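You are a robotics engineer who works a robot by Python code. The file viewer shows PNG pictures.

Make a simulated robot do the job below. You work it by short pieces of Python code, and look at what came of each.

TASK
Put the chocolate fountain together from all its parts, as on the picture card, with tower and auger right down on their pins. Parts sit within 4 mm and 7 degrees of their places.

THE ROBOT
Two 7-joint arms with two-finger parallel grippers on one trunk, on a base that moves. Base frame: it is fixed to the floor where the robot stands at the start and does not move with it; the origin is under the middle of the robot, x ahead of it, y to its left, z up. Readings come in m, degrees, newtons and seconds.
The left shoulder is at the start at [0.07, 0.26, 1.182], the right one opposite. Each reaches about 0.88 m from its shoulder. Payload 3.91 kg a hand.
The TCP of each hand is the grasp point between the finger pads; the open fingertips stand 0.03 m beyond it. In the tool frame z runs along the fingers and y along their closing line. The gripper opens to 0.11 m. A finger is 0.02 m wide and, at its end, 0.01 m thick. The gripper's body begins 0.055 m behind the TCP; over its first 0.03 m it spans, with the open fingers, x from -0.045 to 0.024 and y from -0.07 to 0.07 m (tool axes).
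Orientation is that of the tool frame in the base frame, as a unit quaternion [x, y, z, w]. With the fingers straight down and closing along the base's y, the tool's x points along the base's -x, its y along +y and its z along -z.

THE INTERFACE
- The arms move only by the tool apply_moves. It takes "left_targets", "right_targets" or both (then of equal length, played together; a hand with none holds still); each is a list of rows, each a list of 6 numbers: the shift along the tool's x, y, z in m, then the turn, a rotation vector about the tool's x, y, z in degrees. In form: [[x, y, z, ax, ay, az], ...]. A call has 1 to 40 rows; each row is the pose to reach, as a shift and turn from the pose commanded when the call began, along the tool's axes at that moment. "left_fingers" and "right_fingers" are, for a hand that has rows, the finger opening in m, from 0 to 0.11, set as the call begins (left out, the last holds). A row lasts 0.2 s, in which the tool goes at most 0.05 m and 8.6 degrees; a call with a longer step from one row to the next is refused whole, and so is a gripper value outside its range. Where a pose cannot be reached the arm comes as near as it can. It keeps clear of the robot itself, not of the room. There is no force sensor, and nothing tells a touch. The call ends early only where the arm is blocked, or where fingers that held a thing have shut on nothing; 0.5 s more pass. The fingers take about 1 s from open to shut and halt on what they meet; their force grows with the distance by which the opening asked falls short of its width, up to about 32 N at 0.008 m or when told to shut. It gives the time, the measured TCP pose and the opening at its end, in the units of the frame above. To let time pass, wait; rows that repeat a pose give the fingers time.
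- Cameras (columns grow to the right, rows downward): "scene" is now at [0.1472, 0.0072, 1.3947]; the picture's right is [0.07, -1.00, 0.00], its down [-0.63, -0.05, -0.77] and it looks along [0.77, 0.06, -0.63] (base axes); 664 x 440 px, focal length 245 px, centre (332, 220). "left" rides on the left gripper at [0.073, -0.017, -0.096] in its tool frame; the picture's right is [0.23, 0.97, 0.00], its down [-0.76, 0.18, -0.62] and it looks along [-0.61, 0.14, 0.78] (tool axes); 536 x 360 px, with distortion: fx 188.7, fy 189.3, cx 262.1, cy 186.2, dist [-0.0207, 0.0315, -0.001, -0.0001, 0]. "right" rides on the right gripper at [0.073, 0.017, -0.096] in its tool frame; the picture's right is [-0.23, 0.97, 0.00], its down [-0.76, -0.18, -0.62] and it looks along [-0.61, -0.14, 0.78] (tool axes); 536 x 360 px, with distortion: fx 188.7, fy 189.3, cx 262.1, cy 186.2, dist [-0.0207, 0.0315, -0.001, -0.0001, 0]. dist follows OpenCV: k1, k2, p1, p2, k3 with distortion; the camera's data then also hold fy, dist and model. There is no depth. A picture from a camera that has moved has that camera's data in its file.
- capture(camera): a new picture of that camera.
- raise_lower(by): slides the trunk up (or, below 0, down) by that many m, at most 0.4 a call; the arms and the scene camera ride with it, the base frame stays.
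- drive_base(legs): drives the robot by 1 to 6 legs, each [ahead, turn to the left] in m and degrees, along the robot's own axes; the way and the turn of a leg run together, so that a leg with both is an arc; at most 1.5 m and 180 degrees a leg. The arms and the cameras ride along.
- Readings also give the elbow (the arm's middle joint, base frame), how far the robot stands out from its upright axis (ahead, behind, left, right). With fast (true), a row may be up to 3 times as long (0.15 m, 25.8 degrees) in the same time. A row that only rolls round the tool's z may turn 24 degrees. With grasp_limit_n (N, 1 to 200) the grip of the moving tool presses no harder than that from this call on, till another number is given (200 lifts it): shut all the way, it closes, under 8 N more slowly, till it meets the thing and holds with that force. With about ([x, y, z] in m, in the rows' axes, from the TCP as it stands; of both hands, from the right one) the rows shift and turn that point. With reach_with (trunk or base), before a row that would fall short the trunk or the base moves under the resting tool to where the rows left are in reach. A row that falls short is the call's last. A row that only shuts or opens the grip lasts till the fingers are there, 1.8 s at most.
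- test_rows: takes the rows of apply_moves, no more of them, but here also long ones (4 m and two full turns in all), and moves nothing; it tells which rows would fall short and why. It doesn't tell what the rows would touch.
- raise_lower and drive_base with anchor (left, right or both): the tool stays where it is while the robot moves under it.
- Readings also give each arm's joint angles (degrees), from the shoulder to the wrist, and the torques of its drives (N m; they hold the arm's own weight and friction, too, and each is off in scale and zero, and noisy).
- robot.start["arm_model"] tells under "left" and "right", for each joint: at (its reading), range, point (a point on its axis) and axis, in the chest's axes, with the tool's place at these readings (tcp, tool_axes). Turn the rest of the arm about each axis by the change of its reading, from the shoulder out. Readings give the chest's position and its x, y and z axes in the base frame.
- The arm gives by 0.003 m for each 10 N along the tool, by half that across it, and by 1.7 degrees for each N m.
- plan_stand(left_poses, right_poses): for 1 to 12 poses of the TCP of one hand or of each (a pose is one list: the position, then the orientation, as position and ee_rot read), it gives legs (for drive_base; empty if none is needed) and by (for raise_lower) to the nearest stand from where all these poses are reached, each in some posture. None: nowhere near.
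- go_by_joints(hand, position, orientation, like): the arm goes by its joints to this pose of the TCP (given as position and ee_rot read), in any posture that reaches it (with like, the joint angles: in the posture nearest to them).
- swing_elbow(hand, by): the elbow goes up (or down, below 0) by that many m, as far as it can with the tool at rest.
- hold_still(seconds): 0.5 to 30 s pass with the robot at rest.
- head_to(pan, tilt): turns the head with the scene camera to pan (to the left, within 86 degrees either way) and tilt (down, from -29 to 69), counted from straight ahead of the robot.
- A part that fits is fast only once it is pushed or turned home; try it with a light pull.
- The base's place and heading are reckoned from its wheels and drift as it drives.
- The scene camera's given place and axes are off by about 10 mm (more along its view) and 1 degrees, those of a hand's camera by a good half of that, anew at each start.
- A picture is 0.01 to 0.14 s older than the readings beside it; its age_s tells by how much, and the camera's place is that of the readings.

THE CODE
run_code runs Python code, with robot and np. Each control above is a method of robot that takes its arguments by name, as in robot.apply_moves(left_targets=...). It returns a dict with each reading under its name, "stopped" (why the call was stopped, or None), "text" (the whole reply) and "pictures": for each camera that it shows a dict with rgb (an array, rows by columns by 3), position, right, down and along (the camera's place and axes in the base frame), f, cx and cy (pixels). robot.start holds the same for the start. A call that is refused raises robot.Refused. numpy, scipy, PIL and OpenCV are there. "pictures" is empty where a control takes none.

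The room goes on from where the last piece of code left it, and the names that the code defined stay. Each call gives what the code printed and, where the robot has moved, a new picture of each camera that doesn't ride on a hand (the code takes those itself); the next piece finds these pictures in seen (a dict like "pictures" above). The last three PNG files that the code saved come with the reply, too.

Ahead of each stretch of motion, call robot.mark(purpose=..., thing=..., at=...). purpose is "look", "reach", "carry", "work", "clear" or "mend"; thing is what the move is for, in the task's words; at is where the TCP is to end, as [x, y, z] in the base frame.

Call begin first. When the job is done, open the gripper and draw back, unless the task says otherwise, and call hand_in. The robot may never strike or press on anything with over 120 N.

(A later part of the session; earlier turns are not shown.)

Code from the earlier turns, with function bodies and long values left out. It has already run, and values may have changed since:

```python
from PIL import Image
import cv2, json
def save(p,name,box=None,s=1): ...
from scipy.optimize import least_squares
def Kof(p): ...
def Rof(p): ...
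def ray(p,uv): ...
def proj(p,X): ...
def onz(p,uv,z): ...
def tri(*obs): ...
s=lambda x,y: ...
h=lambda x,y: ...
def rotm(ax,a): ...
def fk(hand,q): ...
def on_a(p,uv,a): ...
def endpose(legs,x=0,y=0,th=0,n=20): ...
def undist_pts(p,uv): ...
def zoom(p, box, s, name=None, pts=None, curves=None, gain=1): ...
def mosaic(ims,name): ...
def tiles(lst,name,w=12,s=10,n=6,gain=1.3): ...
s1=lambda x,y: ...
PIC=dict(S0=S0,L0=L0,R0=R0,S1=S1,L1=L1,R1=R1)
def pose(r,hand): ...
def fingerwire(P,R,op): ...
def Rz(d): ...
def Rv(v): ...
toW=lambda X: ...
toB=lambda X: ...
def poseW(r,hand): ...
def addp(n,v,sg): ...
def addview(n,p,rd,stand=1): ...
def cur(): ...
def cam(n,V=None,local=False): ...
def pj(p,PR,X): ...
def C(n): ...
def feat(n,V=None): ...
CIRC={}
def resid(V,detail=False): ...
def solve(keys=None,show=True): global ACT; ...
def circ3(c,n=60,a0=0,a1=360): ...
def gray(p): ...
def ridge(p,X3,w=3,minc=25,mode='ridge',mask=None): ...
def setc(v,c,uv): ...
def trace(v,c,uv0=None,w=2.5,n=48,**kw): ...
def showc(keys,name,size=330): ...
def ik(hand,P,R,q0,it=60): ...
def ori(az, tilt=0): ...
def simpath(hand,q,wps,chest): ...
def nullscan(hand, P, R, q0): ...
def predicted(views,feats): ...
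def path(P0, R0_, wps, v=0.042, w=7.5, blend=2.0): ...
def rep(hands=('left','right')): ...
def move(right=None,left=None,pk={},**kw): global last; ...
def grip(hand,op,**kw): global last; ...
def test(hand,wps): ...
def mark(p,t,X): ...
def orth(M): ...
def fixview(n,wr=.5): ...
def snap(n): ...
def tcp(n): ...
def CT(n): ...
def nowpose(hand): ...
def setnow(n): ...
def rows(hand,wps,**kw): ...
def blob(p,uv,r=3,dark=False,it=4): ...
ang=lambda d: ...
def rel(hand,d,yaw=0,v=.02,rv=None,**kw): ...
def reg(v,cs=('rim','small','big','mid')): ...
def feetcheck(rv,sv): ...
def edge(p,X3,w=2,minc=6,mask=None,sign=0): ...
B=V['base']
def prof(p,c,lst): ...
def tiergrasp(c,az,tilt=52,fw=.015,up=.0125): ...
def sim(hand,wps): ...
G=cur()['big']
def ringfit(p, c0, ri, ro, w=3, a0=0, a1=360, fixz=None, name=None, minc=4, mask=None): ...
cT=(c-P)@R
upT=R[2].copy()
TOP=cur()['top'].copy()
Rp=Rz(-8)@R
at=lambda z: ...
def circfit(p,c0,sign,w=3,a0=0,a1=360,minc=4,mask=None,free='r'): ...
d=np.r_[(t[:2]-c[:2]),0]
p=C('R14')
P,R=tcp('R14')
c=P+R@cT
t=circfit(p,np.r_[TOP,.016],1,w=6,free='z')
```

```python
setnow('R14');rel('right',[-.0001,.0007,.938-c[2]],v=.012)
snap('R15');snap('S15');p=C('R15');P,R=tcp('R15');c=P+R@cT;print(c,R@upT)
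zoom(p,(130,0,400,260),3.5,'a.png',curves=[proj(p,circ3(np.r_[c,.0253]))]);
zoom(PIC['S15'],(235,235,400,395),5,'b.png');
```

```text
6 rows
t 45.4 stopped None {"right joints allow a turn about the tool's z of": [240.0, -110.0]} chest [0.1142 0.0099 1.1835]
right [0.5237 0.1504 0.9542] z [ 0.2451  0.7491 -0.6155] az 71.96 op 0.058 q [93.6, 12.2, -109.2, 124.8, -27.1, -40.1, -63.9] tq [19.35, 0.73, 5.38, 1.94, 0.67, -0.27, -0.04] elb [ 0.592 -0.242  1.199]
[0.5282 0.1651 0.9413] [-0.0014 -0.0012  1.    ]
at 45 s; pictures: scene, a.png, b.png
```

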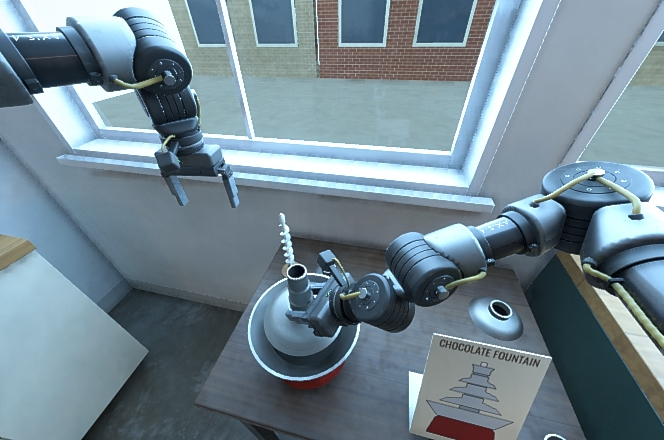

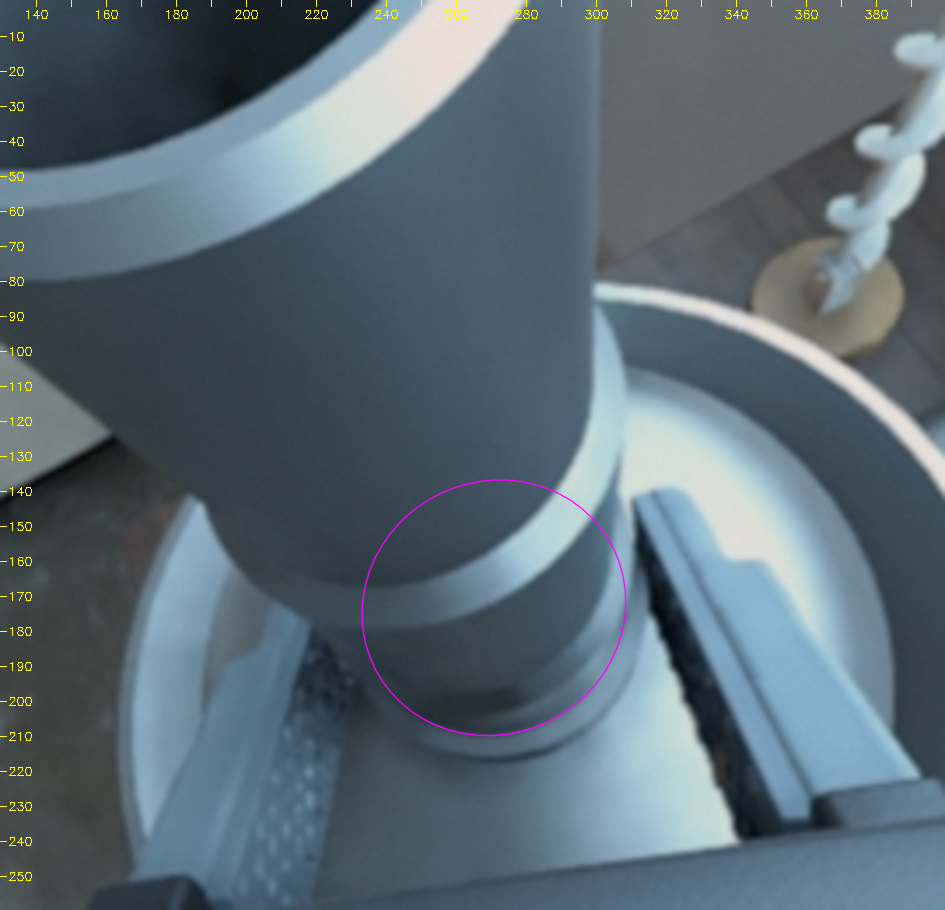

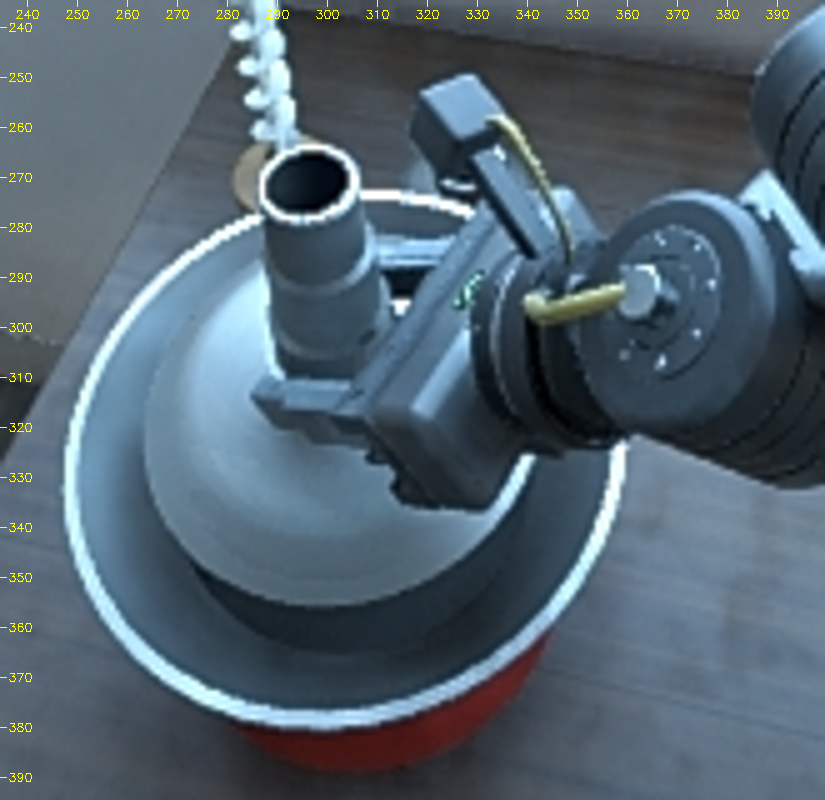

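```python
setnow('R15');P,R=nowpose('right');M=cur()['mid']
mark('clear','large tier',P-.075*R[:,2])
grip('right',.08)
mark('reach','middle tier',[M[0],M[1],.7955])
move(right=[(P-.075*R[:,2],R,.03),([.60,-.01,1.06],ori(70,35)),([M[0]-.01,M[1]+.04,.97],ori(65)),([M[0],M[1],.845],ori(65),.035)])
snap('R16');snap('S16');p=C('R16')
c=ringfit(p,M,.0222,.0262,name='a.png');print(tcp('R16')[0])
zoom(PIC['S16'],(235,235,400,395),5,'b.png',curves=[proj(C('S16'),circ3([TOP[0],TOP[1],.9413,.0273]))]);
```

```text
t 46.2 stopped None {"right joints allow a turn about the tool's z of": [240.0, -110.0]} chest [0.1129 0.009  1.1833]
right [0.5256 0.1509 0.9522] z [ 0.2451  0.7491 -0.6155] az 71.96 op 0.0795 q [93.3, 12.3, -109.3, 124.8, -26.9, -40.3, -64.3] tq [21.46, -0.28, 7.02, 2.61, 1.33, -0.42, 0.0] elb [ 0.595 -0.245  1.193]
20 rows
t 50.9 stopped None {"right joints allow a turn about the tool's z of": [280.0, -70.0]} chest [0.113  0.0092 1.1834]
right [ 0.7109 -0.3333  0.8429] z [ 0.     0.002 -1.   ] az 64.87 op 0.0795 q [98.9, 44.8, -123.6, 85.8, -63.1, 8.3, -106.5] tq [23.17, -1.55, 5.75, 0.88, 0.01, -0.07, 0.03] elb [ 0.531 -0.452  1.21 ]
ring [ 0.7132 -0.3318  0.7793] ri,ro 0.0221 0.0263 90 87 mad mm 0.08
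[ 0.7114 -0.3325  0.8434]
at 51 s; pictures: scene, a.png, b.png
```

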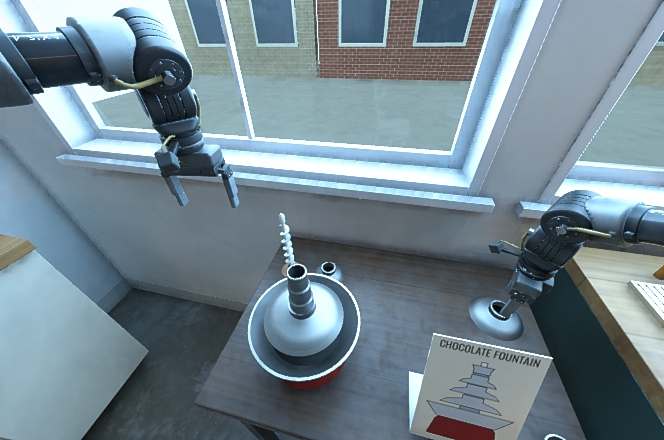

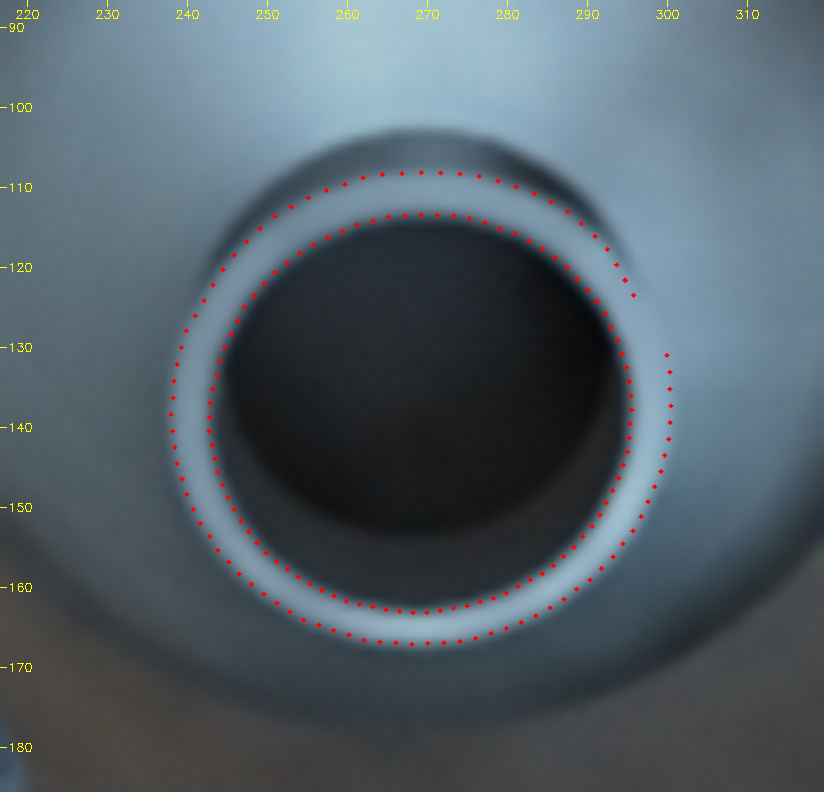

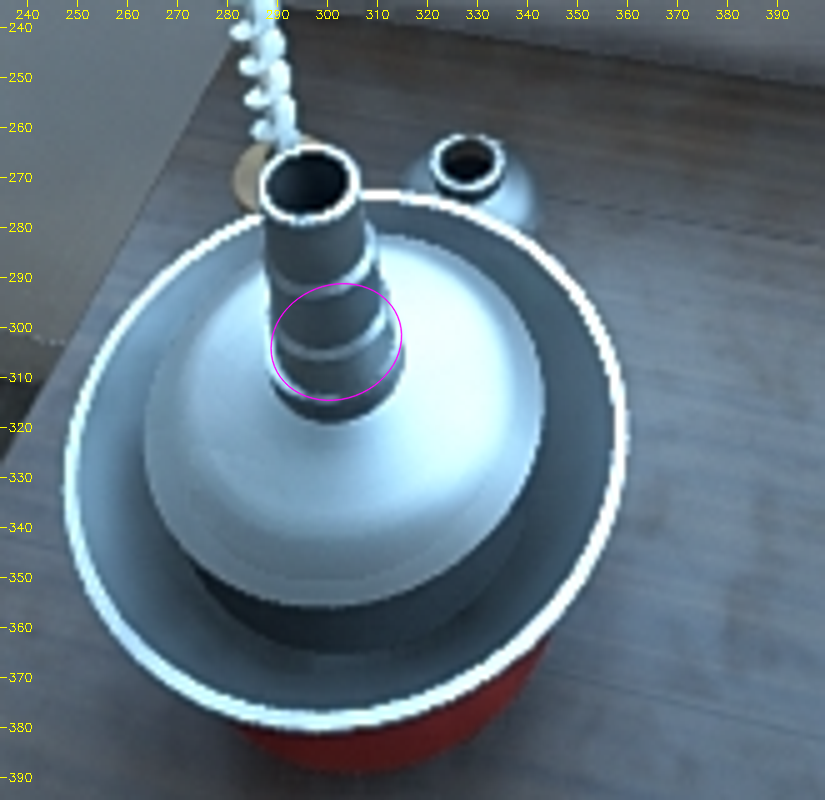

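```python
setnow('R16');M=c.copy()
move(right=[([M[0],M[1],.7957],ori(65),.02)])
grip('right',0,grasp_limit_n=20)
snap('R17');c=ringfit(C('R17'),M,.0222,.0262,name='a.png');P,R=tcp('R17');cT=(c-P)@R;upT=R[2].copy();print(cT,upT)
```

```text
5 rows
t 52.2 stopped None {"right joints allow a turn about the tool's z of": [290.0, -70.0]} chest [0.1131 0.0088 1.1834]
right [ 0.7131 -0.3314  0.796 ] z [-0.002  0.004 -1.   ] az 64.82 op 0.0795 q [92.8, 43.2, -123.8, 81.7, -58.4, 6.5, -107.9] tq [22.91, -0.2, 5.22, 0.99, 0.13, -0.05, -0.02] elb [ 0.537 -0.442  1.179]
t 53.8 stopped None {"right joints allow a turn about the tool's z of": [290.0, -70.0]} chest [0.1132 0.0089 1.1834]
right [ 0.7128 -0.3313  0.7964] z [-0.    -0.002 -1.   ] az 64.82 op 0.0516 q [92.8, 43.0, -123.9, 81.9, -58.7, 6.2, -107.6] tq [23.02, -0.82, 4.92, 0.48, -0.16, 0.06, 0.01] elb [ 0.539 -0.44   1.178]
ring [ 0.7125 -0.3314  0.78  ] ri,ro 0.0222 0.0262 90 90 mad mm 0.06
[ 0.0004 -0.0001  0.0158] [-0.0032  0.0017 -1.    ]
at 54 s; pictures: scene, a.png
```

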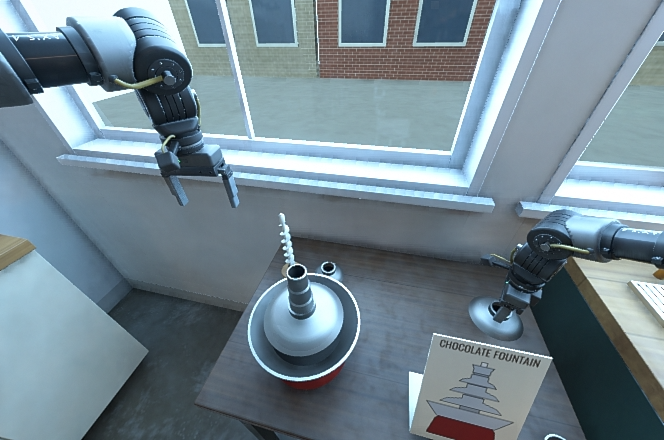

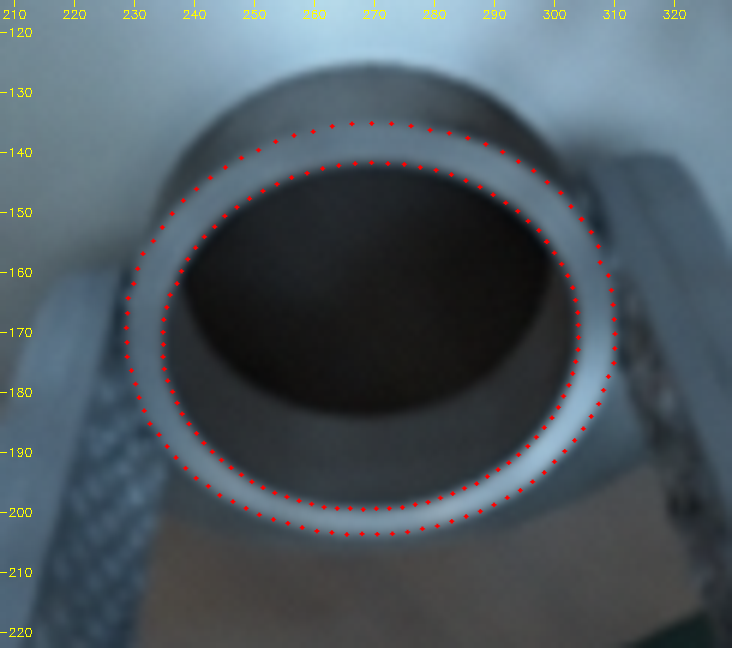

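```python
setnow('R17');Rp=ori(65);TOP=np.array([.5287,.1646,1.043])
at=lambda z:np.array([TOP[0],TOP[1],z])-Rp@cT
mark('carry','middle tier',at(.986))
move(right=[(P+[0,0,.05],Rp,.025),([.66,-.12,1.08],Rp),([.585,.05,1.135],Rp),(at(1.12),Rp),(at(1.072),Rp,.02)])
snap('R18');snap('S18');p=C('R18');P,R=tcp('R18');c=ringfit(p,P+R@cT,.0222,.0262);print((c-P)@R)
zoom(p,(200,95,340,215),7,'a.png',curves=[proj(p,circ3(np.r_[TOP,.016]))],gain=1.4);
```

```text
22 rows
t 58.7 stopped None {"right joints allow a turn about the tool's z of": [220.0, -90.0]} chest [0.1133 0.0089 1.1834]
right [0.5271 0.162  1.0896] z [-0.002  0.004 -1.   ] az 65.33 op 0.0516 q [127.1, -13.9, -104.0, 87.5, -67.1, 36.8, -43.4] tq [20.28, 6.87, 4.94, -2.62, 0.01, 0.06, -0.05] elb [ 0.489 -0.086  1.394]
ring [0.5273 0.1632 1.0729] ri,ro 0.0223 0.0261 86 53 mad mm 0.09
[ 0.0003 -0.0002  0.016 ]
at 59 s; pictures: scene, a.png
```

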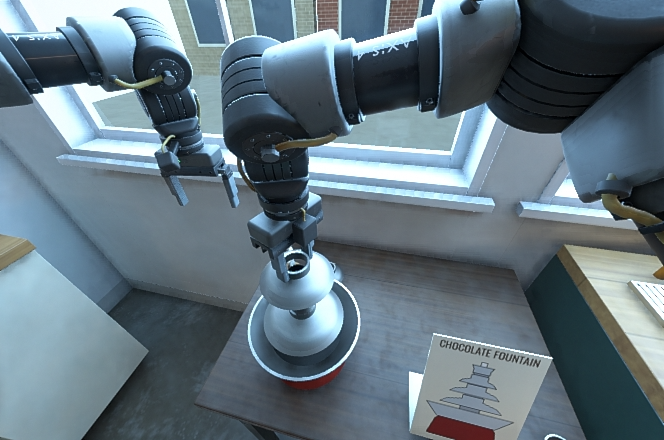

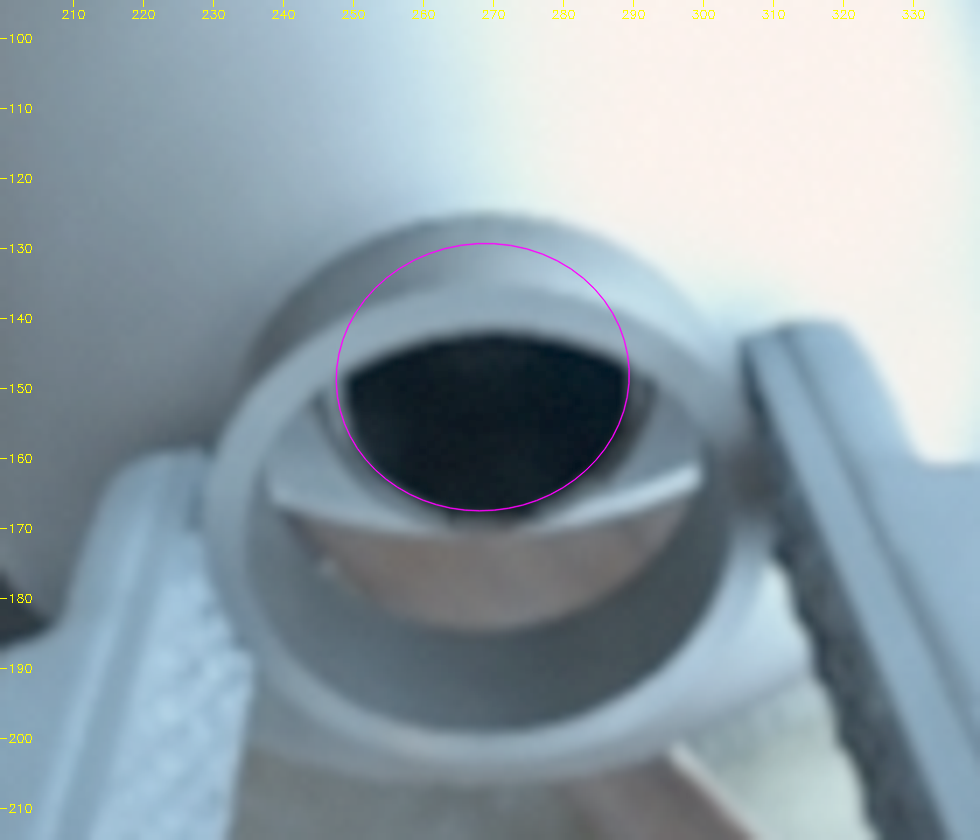

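```python
t=circfit(p,np.r_[TOP,.016],1,w=2.5,a0=160,a1=320,free=None);print(t[:3]-c)
setnow('R18');d=np.r_[(t[:2]-c[:2]),0]
move(right=[(P+d+[0,0,-.008],R,.008),(P+d+[0,0,1.031-c[2]],R,.015)])
snap('R19');p=C('R19');P,R=tcp('R19');c=P+R@cT;print(c,R@upT)
t=circfit(p,np.r_[TOP,.016],1,w=3,free='z');print(t[:3]-c)
zoom(p,(200,105,340,225),7,'a.png',curves=[proj(p,circ3(t)),proj(p,circ3(np.r_[c,.0222]))],gain=1.4);
```

```text
circle [0.5287 0.1624 1.043  0.016 ] 66 mad mm 0.3
[ 0.0014 -0.0008 -0.0299]
6 rows
t 60.3 stopped None {"right joints allow a turn about the tool's z of": [220.0, -100.0]} chest [0.1131 0.0091 1.1834]
right [0.5277 0.1613 1.0464] z [ 0.     0.004 -1.   ] az 65.33 op 0.0516 q [122.4, -14.3, -105.6, 89.7, -65.4, 31.4, -41.5] tq [20.14, 6.5, 4.95, -1.86, 0.07, -0.08, -0.01] elb [ 0.504 -0.078  1.367]
[0.5281 0.1618 1.0307] [ 0.0009 -0.0072  1.    ]
circle [0.5274 0.1619 1.0417 0.016 ] 82 mad mm 0.06
[-0.0007  0.0001  0.011 ]
at 60 s; pictures: scene, a.png
```

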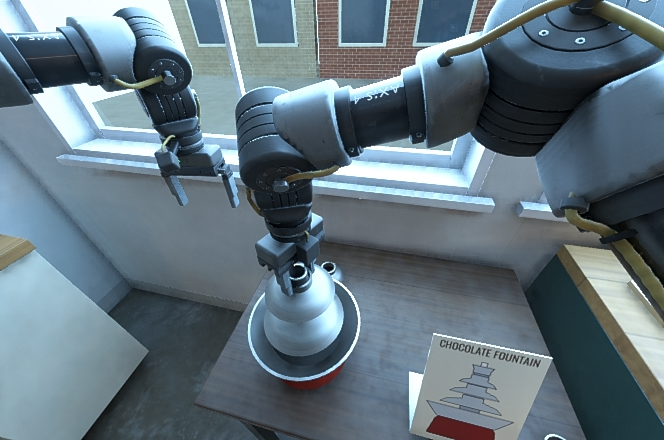

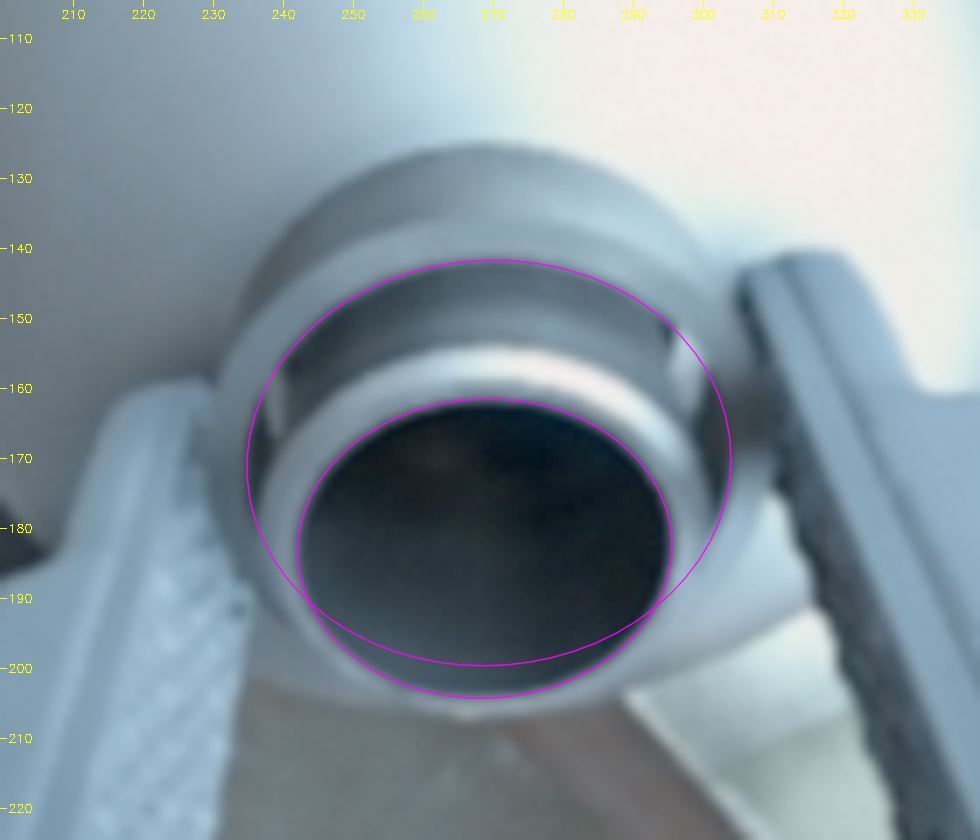

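```python
setnow('R19');d=np.r_[(t[:2]-c[:2]),0]*.85
move(right=[(P+d+[0,0,-.004],R,.005),(P+d+[0,0,-.016],R,.007),(P+d+[0,0,-.048],R,.012)])
snap('R20');snap('S20');p=C('R20');P,R=tcp('R20');c=P+R@cT;print(c,R@upT)
zoom(p,(190,105,350,265),5.5,'a.png',curves=[proj(p,circ3(t)),proj(p,circ3(np.r_[c,.0222]))],gain=1.4);
zoom(PIC['S20'],(235,235,400,395),5,'b.png');
```

```text
8 rows
t 62.2 stopped None {"right joints allow a turn about the tool's z of": [220.0, -90.0]} chest [0.113  0.01   1.1829]
right [0.5271 0.1624 1.0023] z [ 0.004  0.004 -1.   ] az 65.33 op 0.0516 q [118.4, -15.3, -109.0, 91.1, -62.2, 26.5, -39.5] tq [17.02, 5.2, 3.81, 0.24, -0.23, 0.54, 0.05] elb [ 0.517 -0.074  1.342]
[0.5271 0.1624 0.986 ] [-0.0034 -0.0085  1.    ]
at 62 s; pictures: scene, a.png, b.png
```

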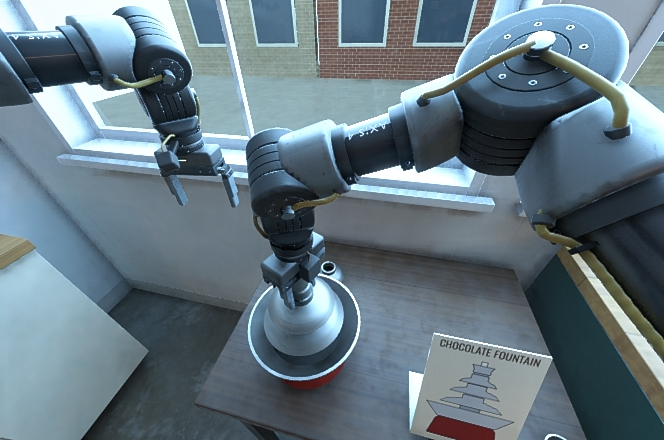

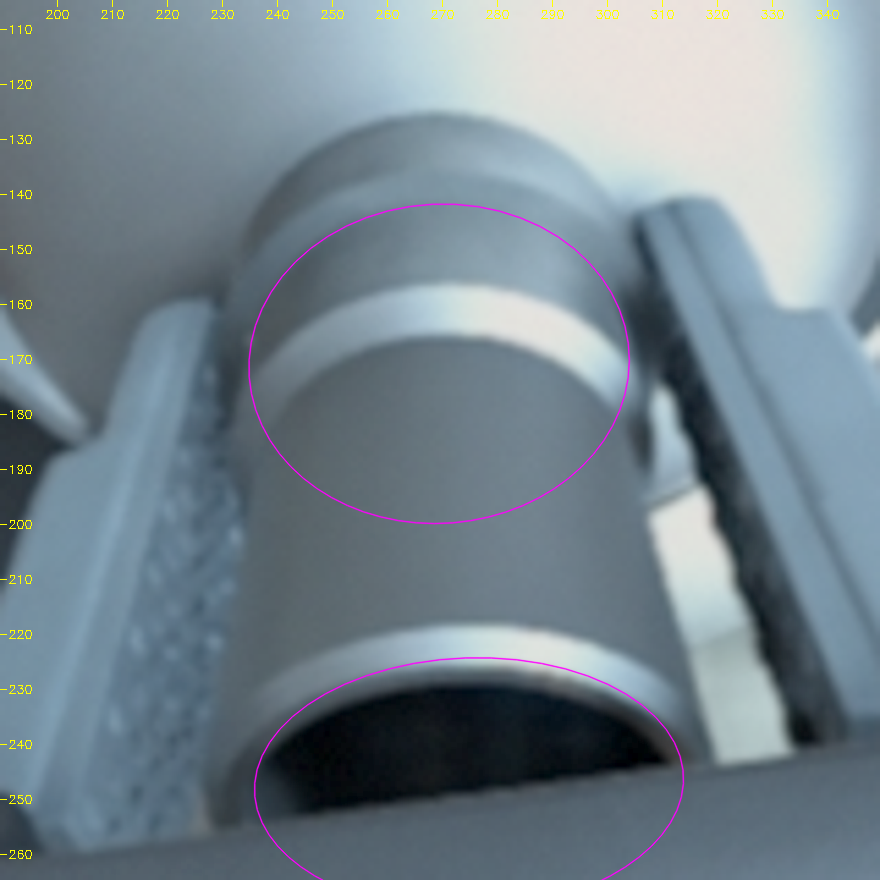

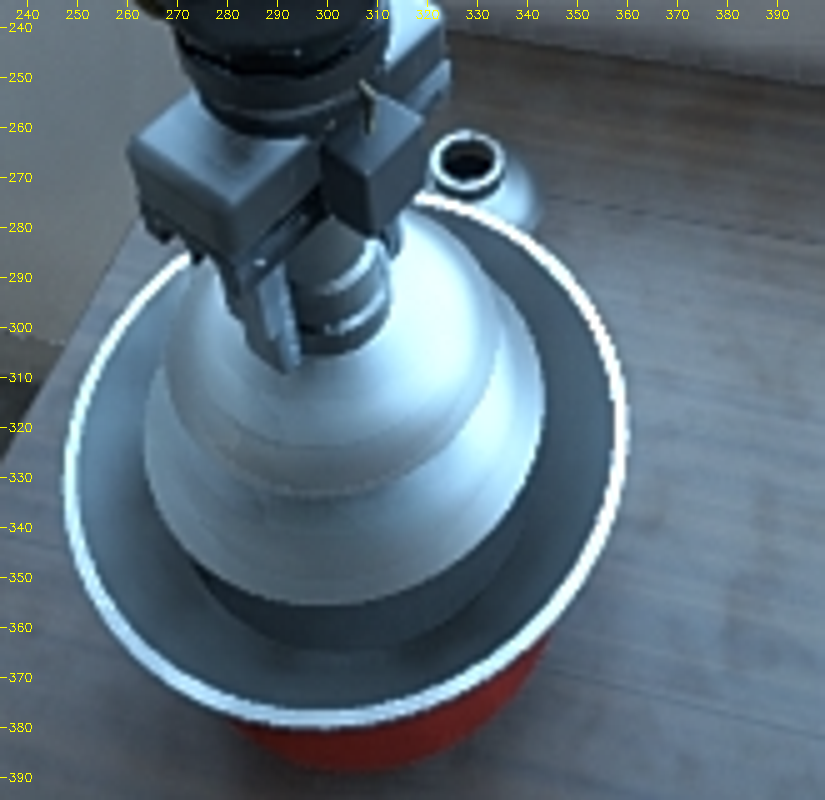

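```python
def boxw(c,s_,yaw,z0,z1):
    q=np.array([[1,1],[-1,1],[-1,-1],[1,-1],[1,1]])*s_/2@Rz(yaw)[:2,:2].T+c[:2]
    return [np.c_[q,[z0]*5],np.c_[q,[z1]*5]]+[np.array([[*a,z0],[*a,z1]]) for a in q[:4]]
def crops(views,X,hw,name,wires=None,size=300,n=6,gain=1.2):
    ims=[]
    for v in views:
        p=C(v);q=proj(p,X)[0];w=int(np.abs(proj(p,np.array(X)+np.vstack([np.eye(3),-np.eye(3)])*hw)-q).max())+1;u,vv=int(q[0]),int(q[1])
        im=zoom(p,(u-w,vv-w,u+w+1,vv+w+1),size/(2*w+1),curves=[proj(p,c) for c in wires] if wires else None,gain=gain);im=cv2.resize(im,(size,size))
        d=p['position']-X;cv2.putText(im,f'{v} az{ang(d):.0f} el{np.degrees(np.arctan2(d[2],np.hypot(*d[:2]))):.0f}',(5,size-6),0,.5,(0,255,0),1);ims.append(im)
    n=min(n,len(ims))
    while len(ims)%n: ims.append(ims[0]*0)
    Image.fromarray(np.vstack([np.hstack(ims[i:i+n]) for i in range(0,len(ims),n)])).save(name)
crops(['L0','L1','R0','R1','R2','S0','S1','S2'],np.r_[B,.847],.02,'a.png',n=4)
A=cur()['aug']
crops(['L0','L1','L2','R0','S0','S2','R13','R14','R15'],np.r_[A[:2],.757],.04,'b.png',n=5,size=340)
```

```text
at 62 s; pictures: a.png, b.png
```

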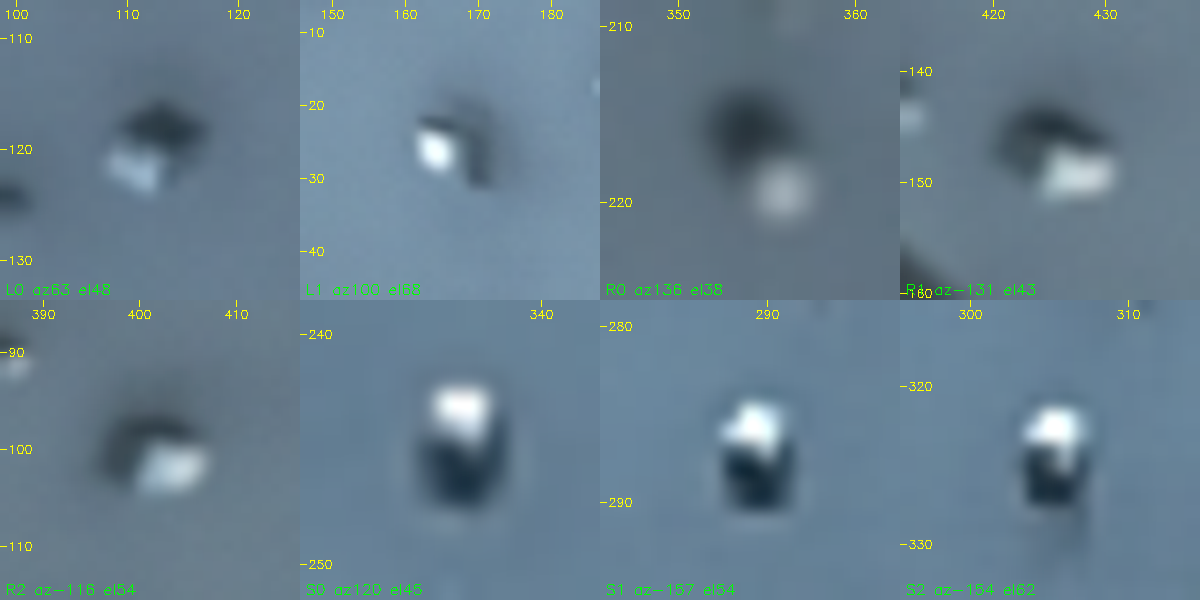

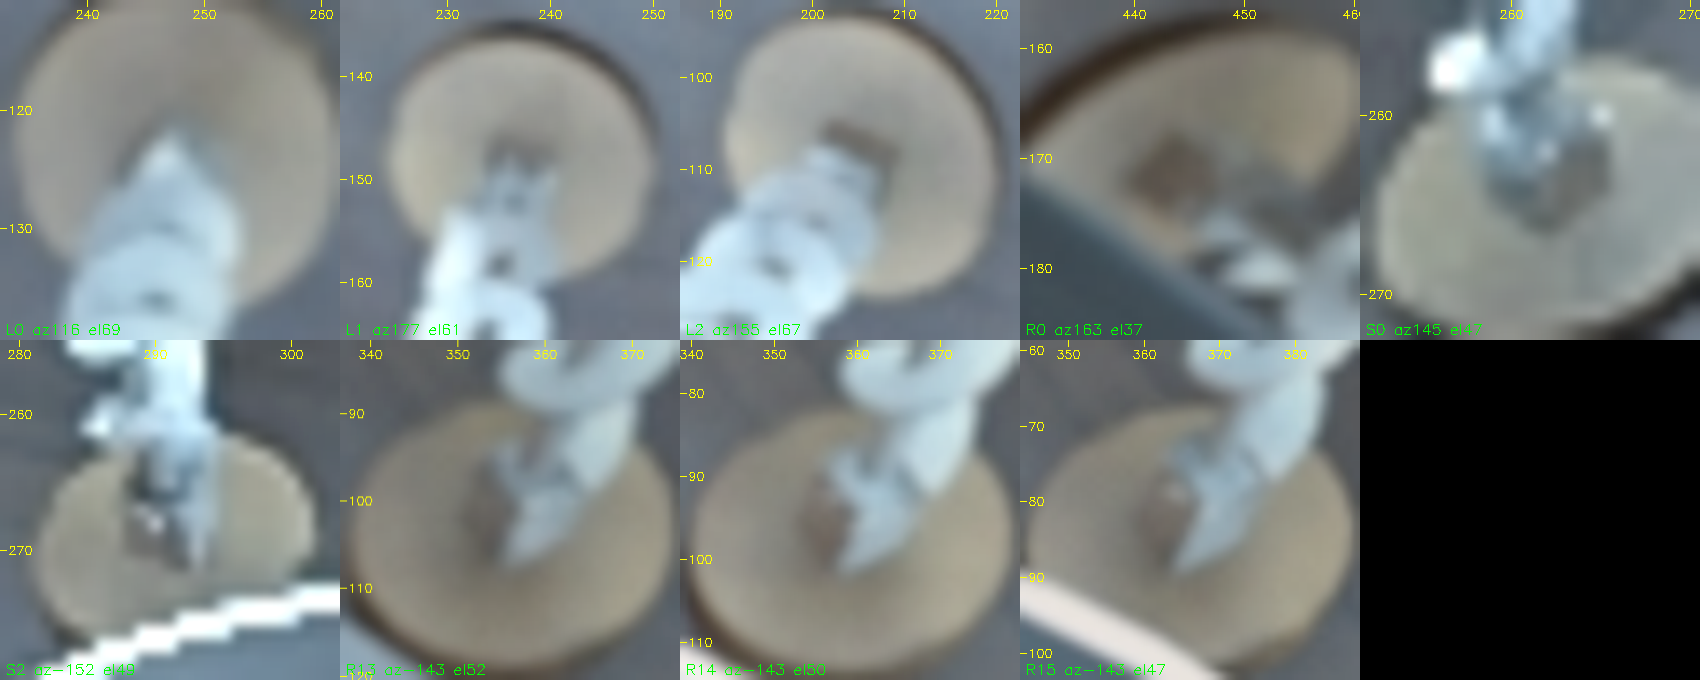

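```python
from scipy.ndimage import gaussian_filter
def faces(c,yaw,levels):
    rings=[np.c_[np.array([[1,-1],[1,1],[-1,1],[-1,-1]])*s_/2@Rz(yaw)[:2,:2].T+c[:2],[z]*4] for z,s_ in levels]
    F=[rings[-1]]
    for a,b in zip(rings[:-1],rings[1:]):
        for i in range(4): F.append(np.array([a[i],a[(i+1)%4],b[(i+1)%4],b[i]]))
    return F
def softpoly(q,xx,yy,k=8):
    area=np.sum(q[:,0]*np.roll(q[:,1],-1)-np.roll(q[:,0],-1)*q[:,1]);m=np.ones_like(xx)
    for a,b in zip(q,np.roll(q,-1,0)):
        e=b-a;d=np.sign(area)*(e[0]*(yy-a[1])-e[1]*(xx-a[0]))/(np.linalg.norm(e)+1e-9);m*=np.clip(.5+d*4,0,1)
    return m
def pinres(p,x,yaw,lv,c,w):
    q0=proj(p,np.r_[c,.846])[0];u,v=int(round(q0[0])),int(round(q0[1]));Gp=gray(p)[v-w:v+w+1,u-w:u+w+1]
    yy,xx=np.mgrid[v-w:v+w+.01:.25,u-w:u+w+.01:.25];cols=[];tot=0
    for f in faces(c,yaw,lv):
        n=np.cross(f[1]-f[0],f[2]-f[1])
        if n@(p['position']-f[0])>0: m=softpoly(pj(p,(p['position'],Rof(p)),f)+x[:2],xx,yy);cols.append(m);tot=tot+m
    bg=np.clip(1-tot,0,1);b0=proj(p,np.r_[c,lv[0][0]])[0]+x[:2];r2=((xx-b0[0])**2+(yy-b0[1])**2)/w**2
    cols+=[bg,bg*(xx-u),bg*(yy-v),bg*np.exp(-r2*3)]
    Am=np.stack([gaussian_filter(m,abs(x[2])*4)[::4,::4].ravel() for m in cols],1)
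    co=np.linalg.solve(Am.T@Am+1e-3*np.eye(Am.shape[1]),Am.T@(Gp.ravel()-Gp.mean()));return Am@co-(Gp.ravel()-Gp.mean())
yaws=np.arange(-45,45,5)
for lv in([(.839,.010),(.851,.010),(.854,.0065)],[(.839,.011),(.850,.011),(.854,.007)]):
  tot=0
  for v in('L0','L1','R1','R2'):
    p=C(v);cs=[]
    for y in yaws: cs.append(least_squares(lambda x:pinres(p,x,y,lv,B,9),[0.01,0.01,.8],diff_step=None,max_nfev=6).cost)
    cs=np.array(cs);print(v,yaws[cs.argmin()],cs.round(0).astype(int));tot=tot+np.log(cs)
  print(yaws[tot.argmin()],(tot-tot.min()).round(1))
def rect(v,c,z,hw=.025,n=300):
    p=C(v);g=np.linspace(hw,-hw,n);X,Y=np.meshgrid(g,g,indexing='ij');uv=pj(p,(p['position'],Rof(p)),np.c_[X.ravel()+c[0],Y.ravel()+c[1],np.full(n*n,z)]).astype(np.float32)
    im=cv2.remap(p['rgb'].astype(np.uint8),uv[:,0].reshape(n,n),uv[:,1].reshape(n,n),cv2.INTER_CUBIC);im=cv2.normalize(im,None,0,255,cv2.NORM_MINMAX);cv2.putText(im,v,(5,15),0,.5,(0,255,0),1);return im
mosaic([rect(v,B,.854,.015) for v in('L0','L1','R1','R2')],'a.png')
mosaic([rect(v,A,.7475,.03) for v in('L1','L2','S0','S2','R15')],'b.png')
```

```text
L0 15 [4309 4533 4647 4741 4350 3797 3729 3535 3238 2872 2555 3203 2408 2646 3014 3329 3626 3971]
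L1 15 [14402 14841 15105 15141 14926 14496 13951 13336 12766 12300 12057 12168 10257 11423 12190 12822 13371 13919]
R1 -15 [8108 8494 5411 5134 4679 4148 3656 4035 4171 4648 5442 6572 7675 7244 7257 7524 7800 8249]
R2 -5 [6222 6179 6088 6059 6023 4682 4263 3957 3847 3971 4371 4956 5578 5759 6238 6328 6288 6273]
0 [1.6 1.7 1.3 1.2 1.  0.5 0.2 0.1 0.  0.  0.1 0.7 0.5 0.7 0.9 1.1 1.3 1.5]
L0 10 [5699 5866 5930 5761 4918 4117 3915 3678 3463 3256 3101 2977 3065 3363 3803 4313 4641 5214]
L1 15 [18795 19343 19792 19988 19957 19693 19246 18843 18273 17768 17342 17311 13966 14978 15677 16309 17074 17900]
R1 -35 [7795 8543 7112 7216 7342 7293 7458 7330 7321 7379 7555 7889 8436 9251 8201 7673 7644 7615]
R2 -15 [6735 6491 6275 6106 6106 5768 5748 5779 5831 5963 6151 6513 7013 7339 7620 7392 7170 7008]
5 [0.8 0.9 0.7 0.7 0.6 0.3 0.3 0.2 0.1 0.  0.  0.1 0.  0.3 0.4 0.5 0.6 0.7]
at 62 s; pictures: a.png, b.png
```

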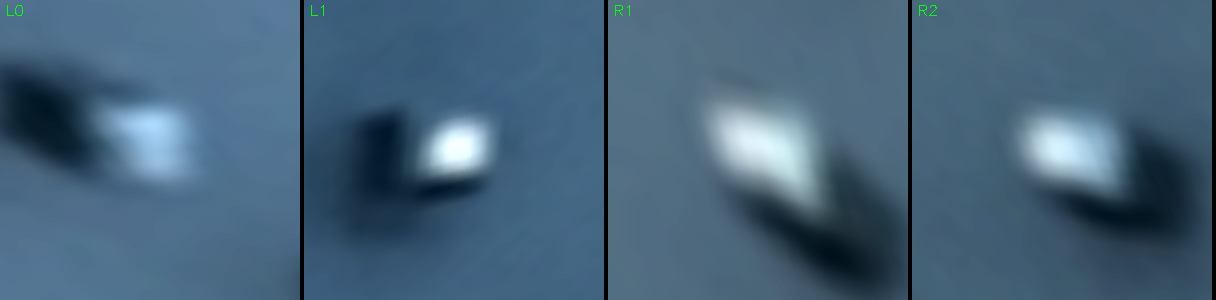

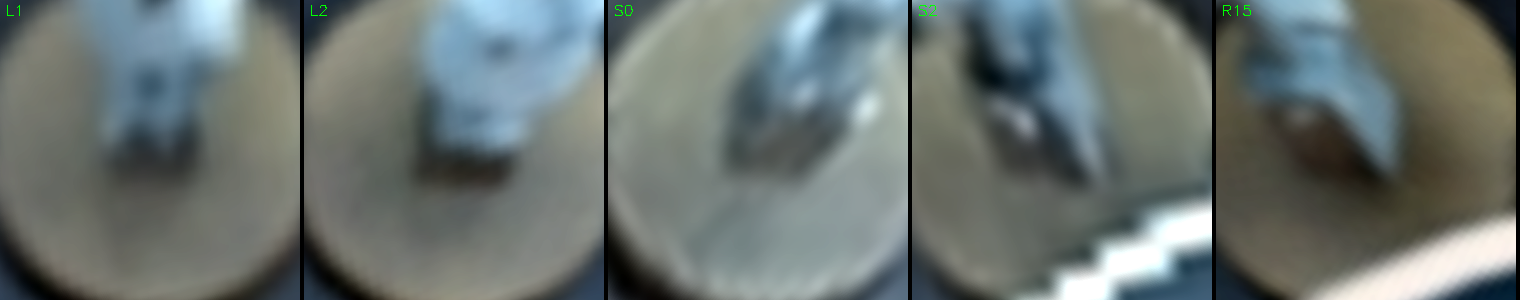

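```python
vs=('L0','L1','R1','R2');ps=[C(v) for v in vs]
def allres(x,yaw=None):
    lv=[(.839,x[1]/1e3),(.839+x[2]/1e3,x[1]/1e3),(.839+x[3]/1e3,x[4]/1e3)]
    return np.concatenate([pinres(p,x[5+3*i:8+3*i],x[0] if yaw is None else yaw,lv,B,9) for i,p in enumerate(ps)])
for y0 in(-20,0,20,45):
    r_=least_squares(allres,np.r_[y0+.1,9,11,16,5,[.01,.01,.8]*4],max_nfev=25,x_scale=np.r_[5,1,1,1,1,[.3]*12]);print(y0,round(r_.cost),r_.x.round(2))
A=cur()['aug'];print(A)
for az in(140,120):
    full=[([A[0],A[1],1.05],ori(az)),([A[0],A[1],.99],None),([A[0]-.01,A[1],1.06],None),([.66,.26,1.28],None),([TOP[0],TOP[1],1.31],None),([TOP[0],TOP[1],1.08],None)]
    sim('left',full);test('left',full)
crops(['L0','L1','S0','S1','S2'],A-[0,0,.025],.04,'a.png',n=5,size=340,wires=[circ3([A[0],A[1],A[2],.008]),circ3([A[0],A[1],A[2]-.025,.008])])
```

```text
-20 7094 [-1.42  7.98 12.28 15.87  4.61 -0.53 -0.19  0.68 -0.02 -0.14  0.91  0.43 -0.14  0.94  0.18 -0.23  0.97]
0 7094 [-1.42  7.98 12.29 15.88  4.61 -0.53 -0.2   0.68 -0.01 -0.14  0.91  0.43 -0.14  0.94  0.17 -0.23  0.97]
20 7094 [-1.42  7.98 12.3  15.87  4.6  -0.53 -0.2   0.68 -0.02 -0.13  0.91  0.42 -0.14  0.94  0.18 -0.23  0.97]
45 8850 [-0.81  8.14 11.66 15.22  4.56  1.05 -0.35  1.55 -0.16 -0.14  0.91  0.67  0.02  0.95  0.42 -0.13  0.97]
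[0.7515 0.2898 0.9853]
[ 115.    4. -136.   53.  -70.   46.   89.] 0.0 elb [0.5  0.32 1.33] w [0.72 0.25 1.29] [0.75 0.29 1.24]
[ 110.    6. -132.   56.  -67.   39.   93.] 0.0 elb [0.51 0.34 1.29] w [0.72 0.25 1.24] [0.75 0.29 1.18]
[ 117.    6. -133.   57.  -71.   44.   91.] 0.0 elb [0.49 0.34 1.34] w [0.71 0.25 1.31] [0.74 0.29 1.25]
[ 142.   -3. -147.   57.  -84.   73.   78.] 0.0043 elb [0.4  0.27 1.47] w [0.62 0.19 1.49] [0.66 0.26 1.47]
[ 154.    7. -116.   87.  -84.   64.  111.] 0.0 elb [0.32 0.32 1.52] w [0.47 0.13 1.53] [0.53 0.16 1.5 ]
[ 127.   16. -107.  117.  -68.   29.  145.] 0.0 elb [0.44 0.39 1.4 ] w [0.49 0.17 1.34] [0.53 0.16 1.27]
left hand would fall short: row 8, 9, 10, 11 (row 8: the arm would meet the other arm; short by 0.043 m and 0.0 degrees; the last pose is in reach with the trunk moved by -0.3 m; with reach_with the robot looks for a place from which the rows are in reach)
[ 117.    4. -138.   55.  -66.   48.   72.] 0.0 elb [0.5  0.32 1.33] w [0.71 0.25 1.29] [0.75 0.29 1.24]
[ 111.    6. -135.   57.  -63.   40.   76.] 0.0 elb [0.51 0.34 1.3 ] w [0.72 0.25 1.24] [0.75 0.29 1.18]
[ 118.    5. -136.   58.  -67.   46.   73.] 0.0 elb [0.49 0.33 1.34] w [0.7  0.25 1.3 ] [0.74 0.29 1.25]
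[ 142.   -3. -147.   57.  -84.   73.   58.] 0.0043 elb [0.4  0.27 1.47] w [0.62 0.19 1.49] [0.66 0.26 1.47]
[ 154.    7. -116.   87.  -84.   64.   91.] 0.0 elb [0.32 0.32 1.52] w [0.47 0.13 1.53] [0.53 0.16 1.5 ]
[ 127.   16. -107.  117.  -68.   29.  125.] 0.0 elb [0.44 0.39 1.4 ] w [0.49 0.17 1.34] [0.53 0.16 1.27]
left hand would fall short: row 9, 10, 11, 12 (row 9: the arm would meet the other arm; short by 0.045 m and 0.0 degrees; the last pose is in reach with the trunk moved by -0.3 m; with reach_with the robot looks for a place from which the rows are in reach)
at 62 s; pictures: scene, a.png
```

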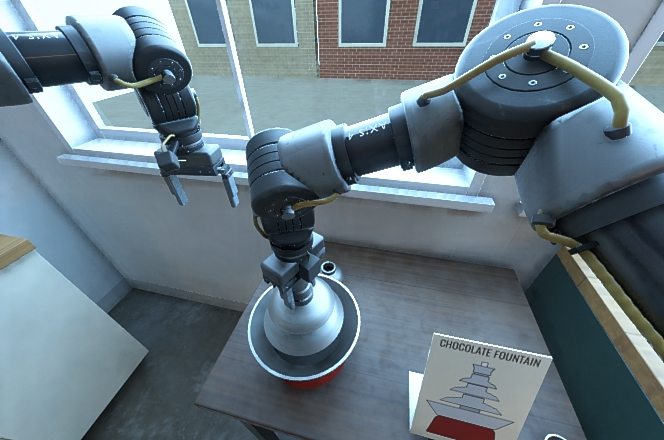

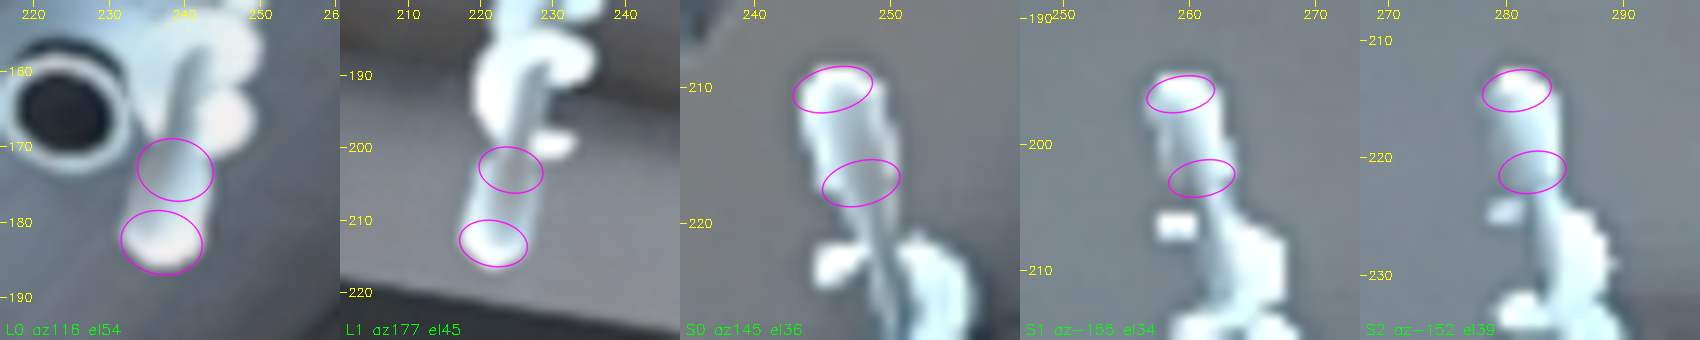

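```python
print('counter',tri((C('S1'),(607,376)),(C('R1'),h(70,304))))
for v,uv in(('S2',(563,244)),('S2',(641,392)),('S0',h(685,281))): print(onz(C(v),uv,.9))
K=cur()['crown'];print(K)
crops(['S0','S1','R1','R2','R3'],K[:3]-[0,0,.01],.04,'a.png',n=5,size=340,wires=[circ3([K[0],K[1],.7395,.0225]),circ3([K[0],K[1],.752,.016])],gain=1.5)
for az,tl in((55,25),(45,15),(40,0),(65,25)):
    Pk,Rk=tiergrasp(K,az,tl,fw=.018*np.sin(np.radians(tl)),up=.018*np.cos(np.radians(tl)))
    full=[([TOP[0],TOP[1],1.11],None),([.50,-.2,1.10],ori(az,tl/2)),(Pk+[0.02,0,.24],Rk),(Pk+[0,0,.06],Rk),(Pk,Rk)]
    print(az,tl);sim('right',full);test('right',full)
```

```text
counter (array([ 0.3589, -0.4654,  0.8971]), [array([ 0.4, -3.1]), array([ 0.2, -3.6])])
[ 0.8728 -0.4895  0.9   ]
[ 0.5033 -0.444   0.9   ]
[ 0.867 -0.478  0.9  ]
[ 0.4244 -0.3594  0.7662  0.0272]
55 25
[ 130.  -14. -105.   86.  -67.   40.  -45.] 0.0 elb [ 0.48 -0.08  1.41] w [0.48 0.15 1.36] [0.53 0.16 1.3 ]
[ 162.   37. -147.  144.  -38.   21.  -43.] 0.0018 elb [ 0.36 -0.44  1.47] w [ 0.44 -0.25  1.35] [ 0.48 -0.23  1.29]
[ 170.   92. -143.  144.  -84.   21.  -80.] 0.0498 elb [ 0.29 -0.61  1.18] w [ 0.41 -0.43  1.26] [ 0.45 -0.41  1.2 ]
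[ -20.  110.  -43.  140.   -3.  -17. -118.] 0.0581 elb [ 0.32 -0.59  1.27] w [ 0.37 -0.48  1.08] [ 0.37 -0.43  1.01]
[ -24.   97.  -37.  133.  -10.  -19. -123.] 0.0 elb [ 0.3  -0.61  1.2 ] w [ 0.37 -0.48  1.02] [ 0.37 -0.43  0.95]
right hand would fall short: row 6, 7, 8, 9, 10 (row 6: joint 3, 4 at its end (1 is at the shoulder); short by 0.09 m and 6.0 degrees; another posture of the arm reaches the last pose; with reach_with the robot looks for a place from which the rows are in reach)
45 15
[ 130.  -14. -105.   86.  -67.   40.  -45.] 0.0 elb [ 0.48 -0.08  1.41] w [0.48 0.15 1.36] [0.53 0.16 1.3 ]
[ 144.   45. -115.  144.  -64.   27.  -28.] 0.0 elb [ 0.43 -0.46  1.41] w [ 0.44 -0.23  1.35] [ 0.48 -0.22  1.29]
[ 170.   84. -147.  144.  -84.   21.  -68.] 0.0414 elb [ 0.3  -0.61  1.24] w [ 0.42 -0.41  1.28] [ 0.45 -0.41  1.21]
[-44. 122. -25. 144.  -0. -28. -98.] 0.0766 elb [ 0.41 -0.55  1.3 ] w [ 0.4  -0.44  1.09] [ 0.39 -0.4   1.03]
[ -62.  116.  -11.  137.    0.  -32. -102.] 0.0 elb [ 0.41 -0.56  1.23] w [ 0.4  -0.44  1.03] [ 0.39 -0.4   0.97]
right hand would fall short: row 6, 7, 8, 9, 10 (row 6: joint 3, 4 at its end (1 is at the shoulder); short by 0.078 m and 3.0 degrees; another posture of the arm reaches the last pose; with reach_with the robot looks for a place from which the rows are in reach)
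40 0
[ 130.  -14. -105.   86.  -67.   40.  -45.] 0.0 elb [ 0.48 -0.08  1.41] w [0.48 0.15 1.36] [0.53 0.16 1.3 ]
[ 134.   43. -104.  140.  -75.   33.  -25.] 0.0 elb [ 0.46 -0.44  1.39] w [ 0.46 -0.21  1.35] [ 0.5  -0.2   1.29]
[ 159.   68. -147.  144.  -78.   23.  -56.] 0.0263 elb [ 0.34 -0.57  1.32] w [ 0.45 -0.36  1.29] [ 0.47 -0.37  1.22]
[ 114.   70. -147.  144.  -62.  -21.  -58.] 0.0308 elb [ 0.4  -0.57  1.22] w [ 0.45 -0.37  1.1 ] [ 0.43 -0.36  1.03]
[ 100.   67. -147.  137.  -51.  -30.  -66.] 0.0009 elb [ 0.42 -0.56  1.18] w [ 0.46 -0.38  1.04] [ 0.42 -0.36  0.97]
right hand would fall short: row 6, 7, 8, 9, 10 (row 6: joint 3, 4 at its end (1 is at the shoulder); short by 0.03 m and 1.0 degrees; another posture of the arm reaches the last pose; with reach_with the robot looks for a place from which the rows are in reach)
65 25
[ 130.  -14. -105.   86.  -67.   40.  -45.] 0.0 elb [ 0.48 -0.08  1.41] w [0.48 0.15 1.36] [0.53 0.16 1.3 ]
[ 148.   48. -123.  144.  -57.   25.  -51.] 0.0 elb [ 0.4  -0.48  1.41] w [ 0.44 -0.26  1.35] [ 0.48 -0.24  1.29]
[ 170.   92. -143.  144.  -84.   24.  -89.] 0.0418 elb [ 0.29 -0.61  1.18] w [ 0.41 -0.43  1.26] [ 0.45 -0.42  1.2 ]
[ -24.  111.  -39.  138.   -4.  -11. -125.] 0.0505 elb [ 0.33 -0.59  1.28] w [ 0.38 -0.48  1.08] [ 0.39 -0.44  1.01]
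[ -30.   98.  -29.  131.  -13.  -13. -129.] 0.0 elb [ 0.31 -0.61  1.2 ] w [ 0.38 -0.48  1.02] [ 0.39 -0.44  0.95]
right hand would fall short: row 6, 7, 8, 9, 10 (row 6: joint 4 at its end (1 is at the shoulder); short by 0.09 m and 6.0 degrees; another posture of the arm reaches the last pose; with reach_with the robot looks for a place from which the rows are in reach)
at 62 s; pictures: scene, a.png
```

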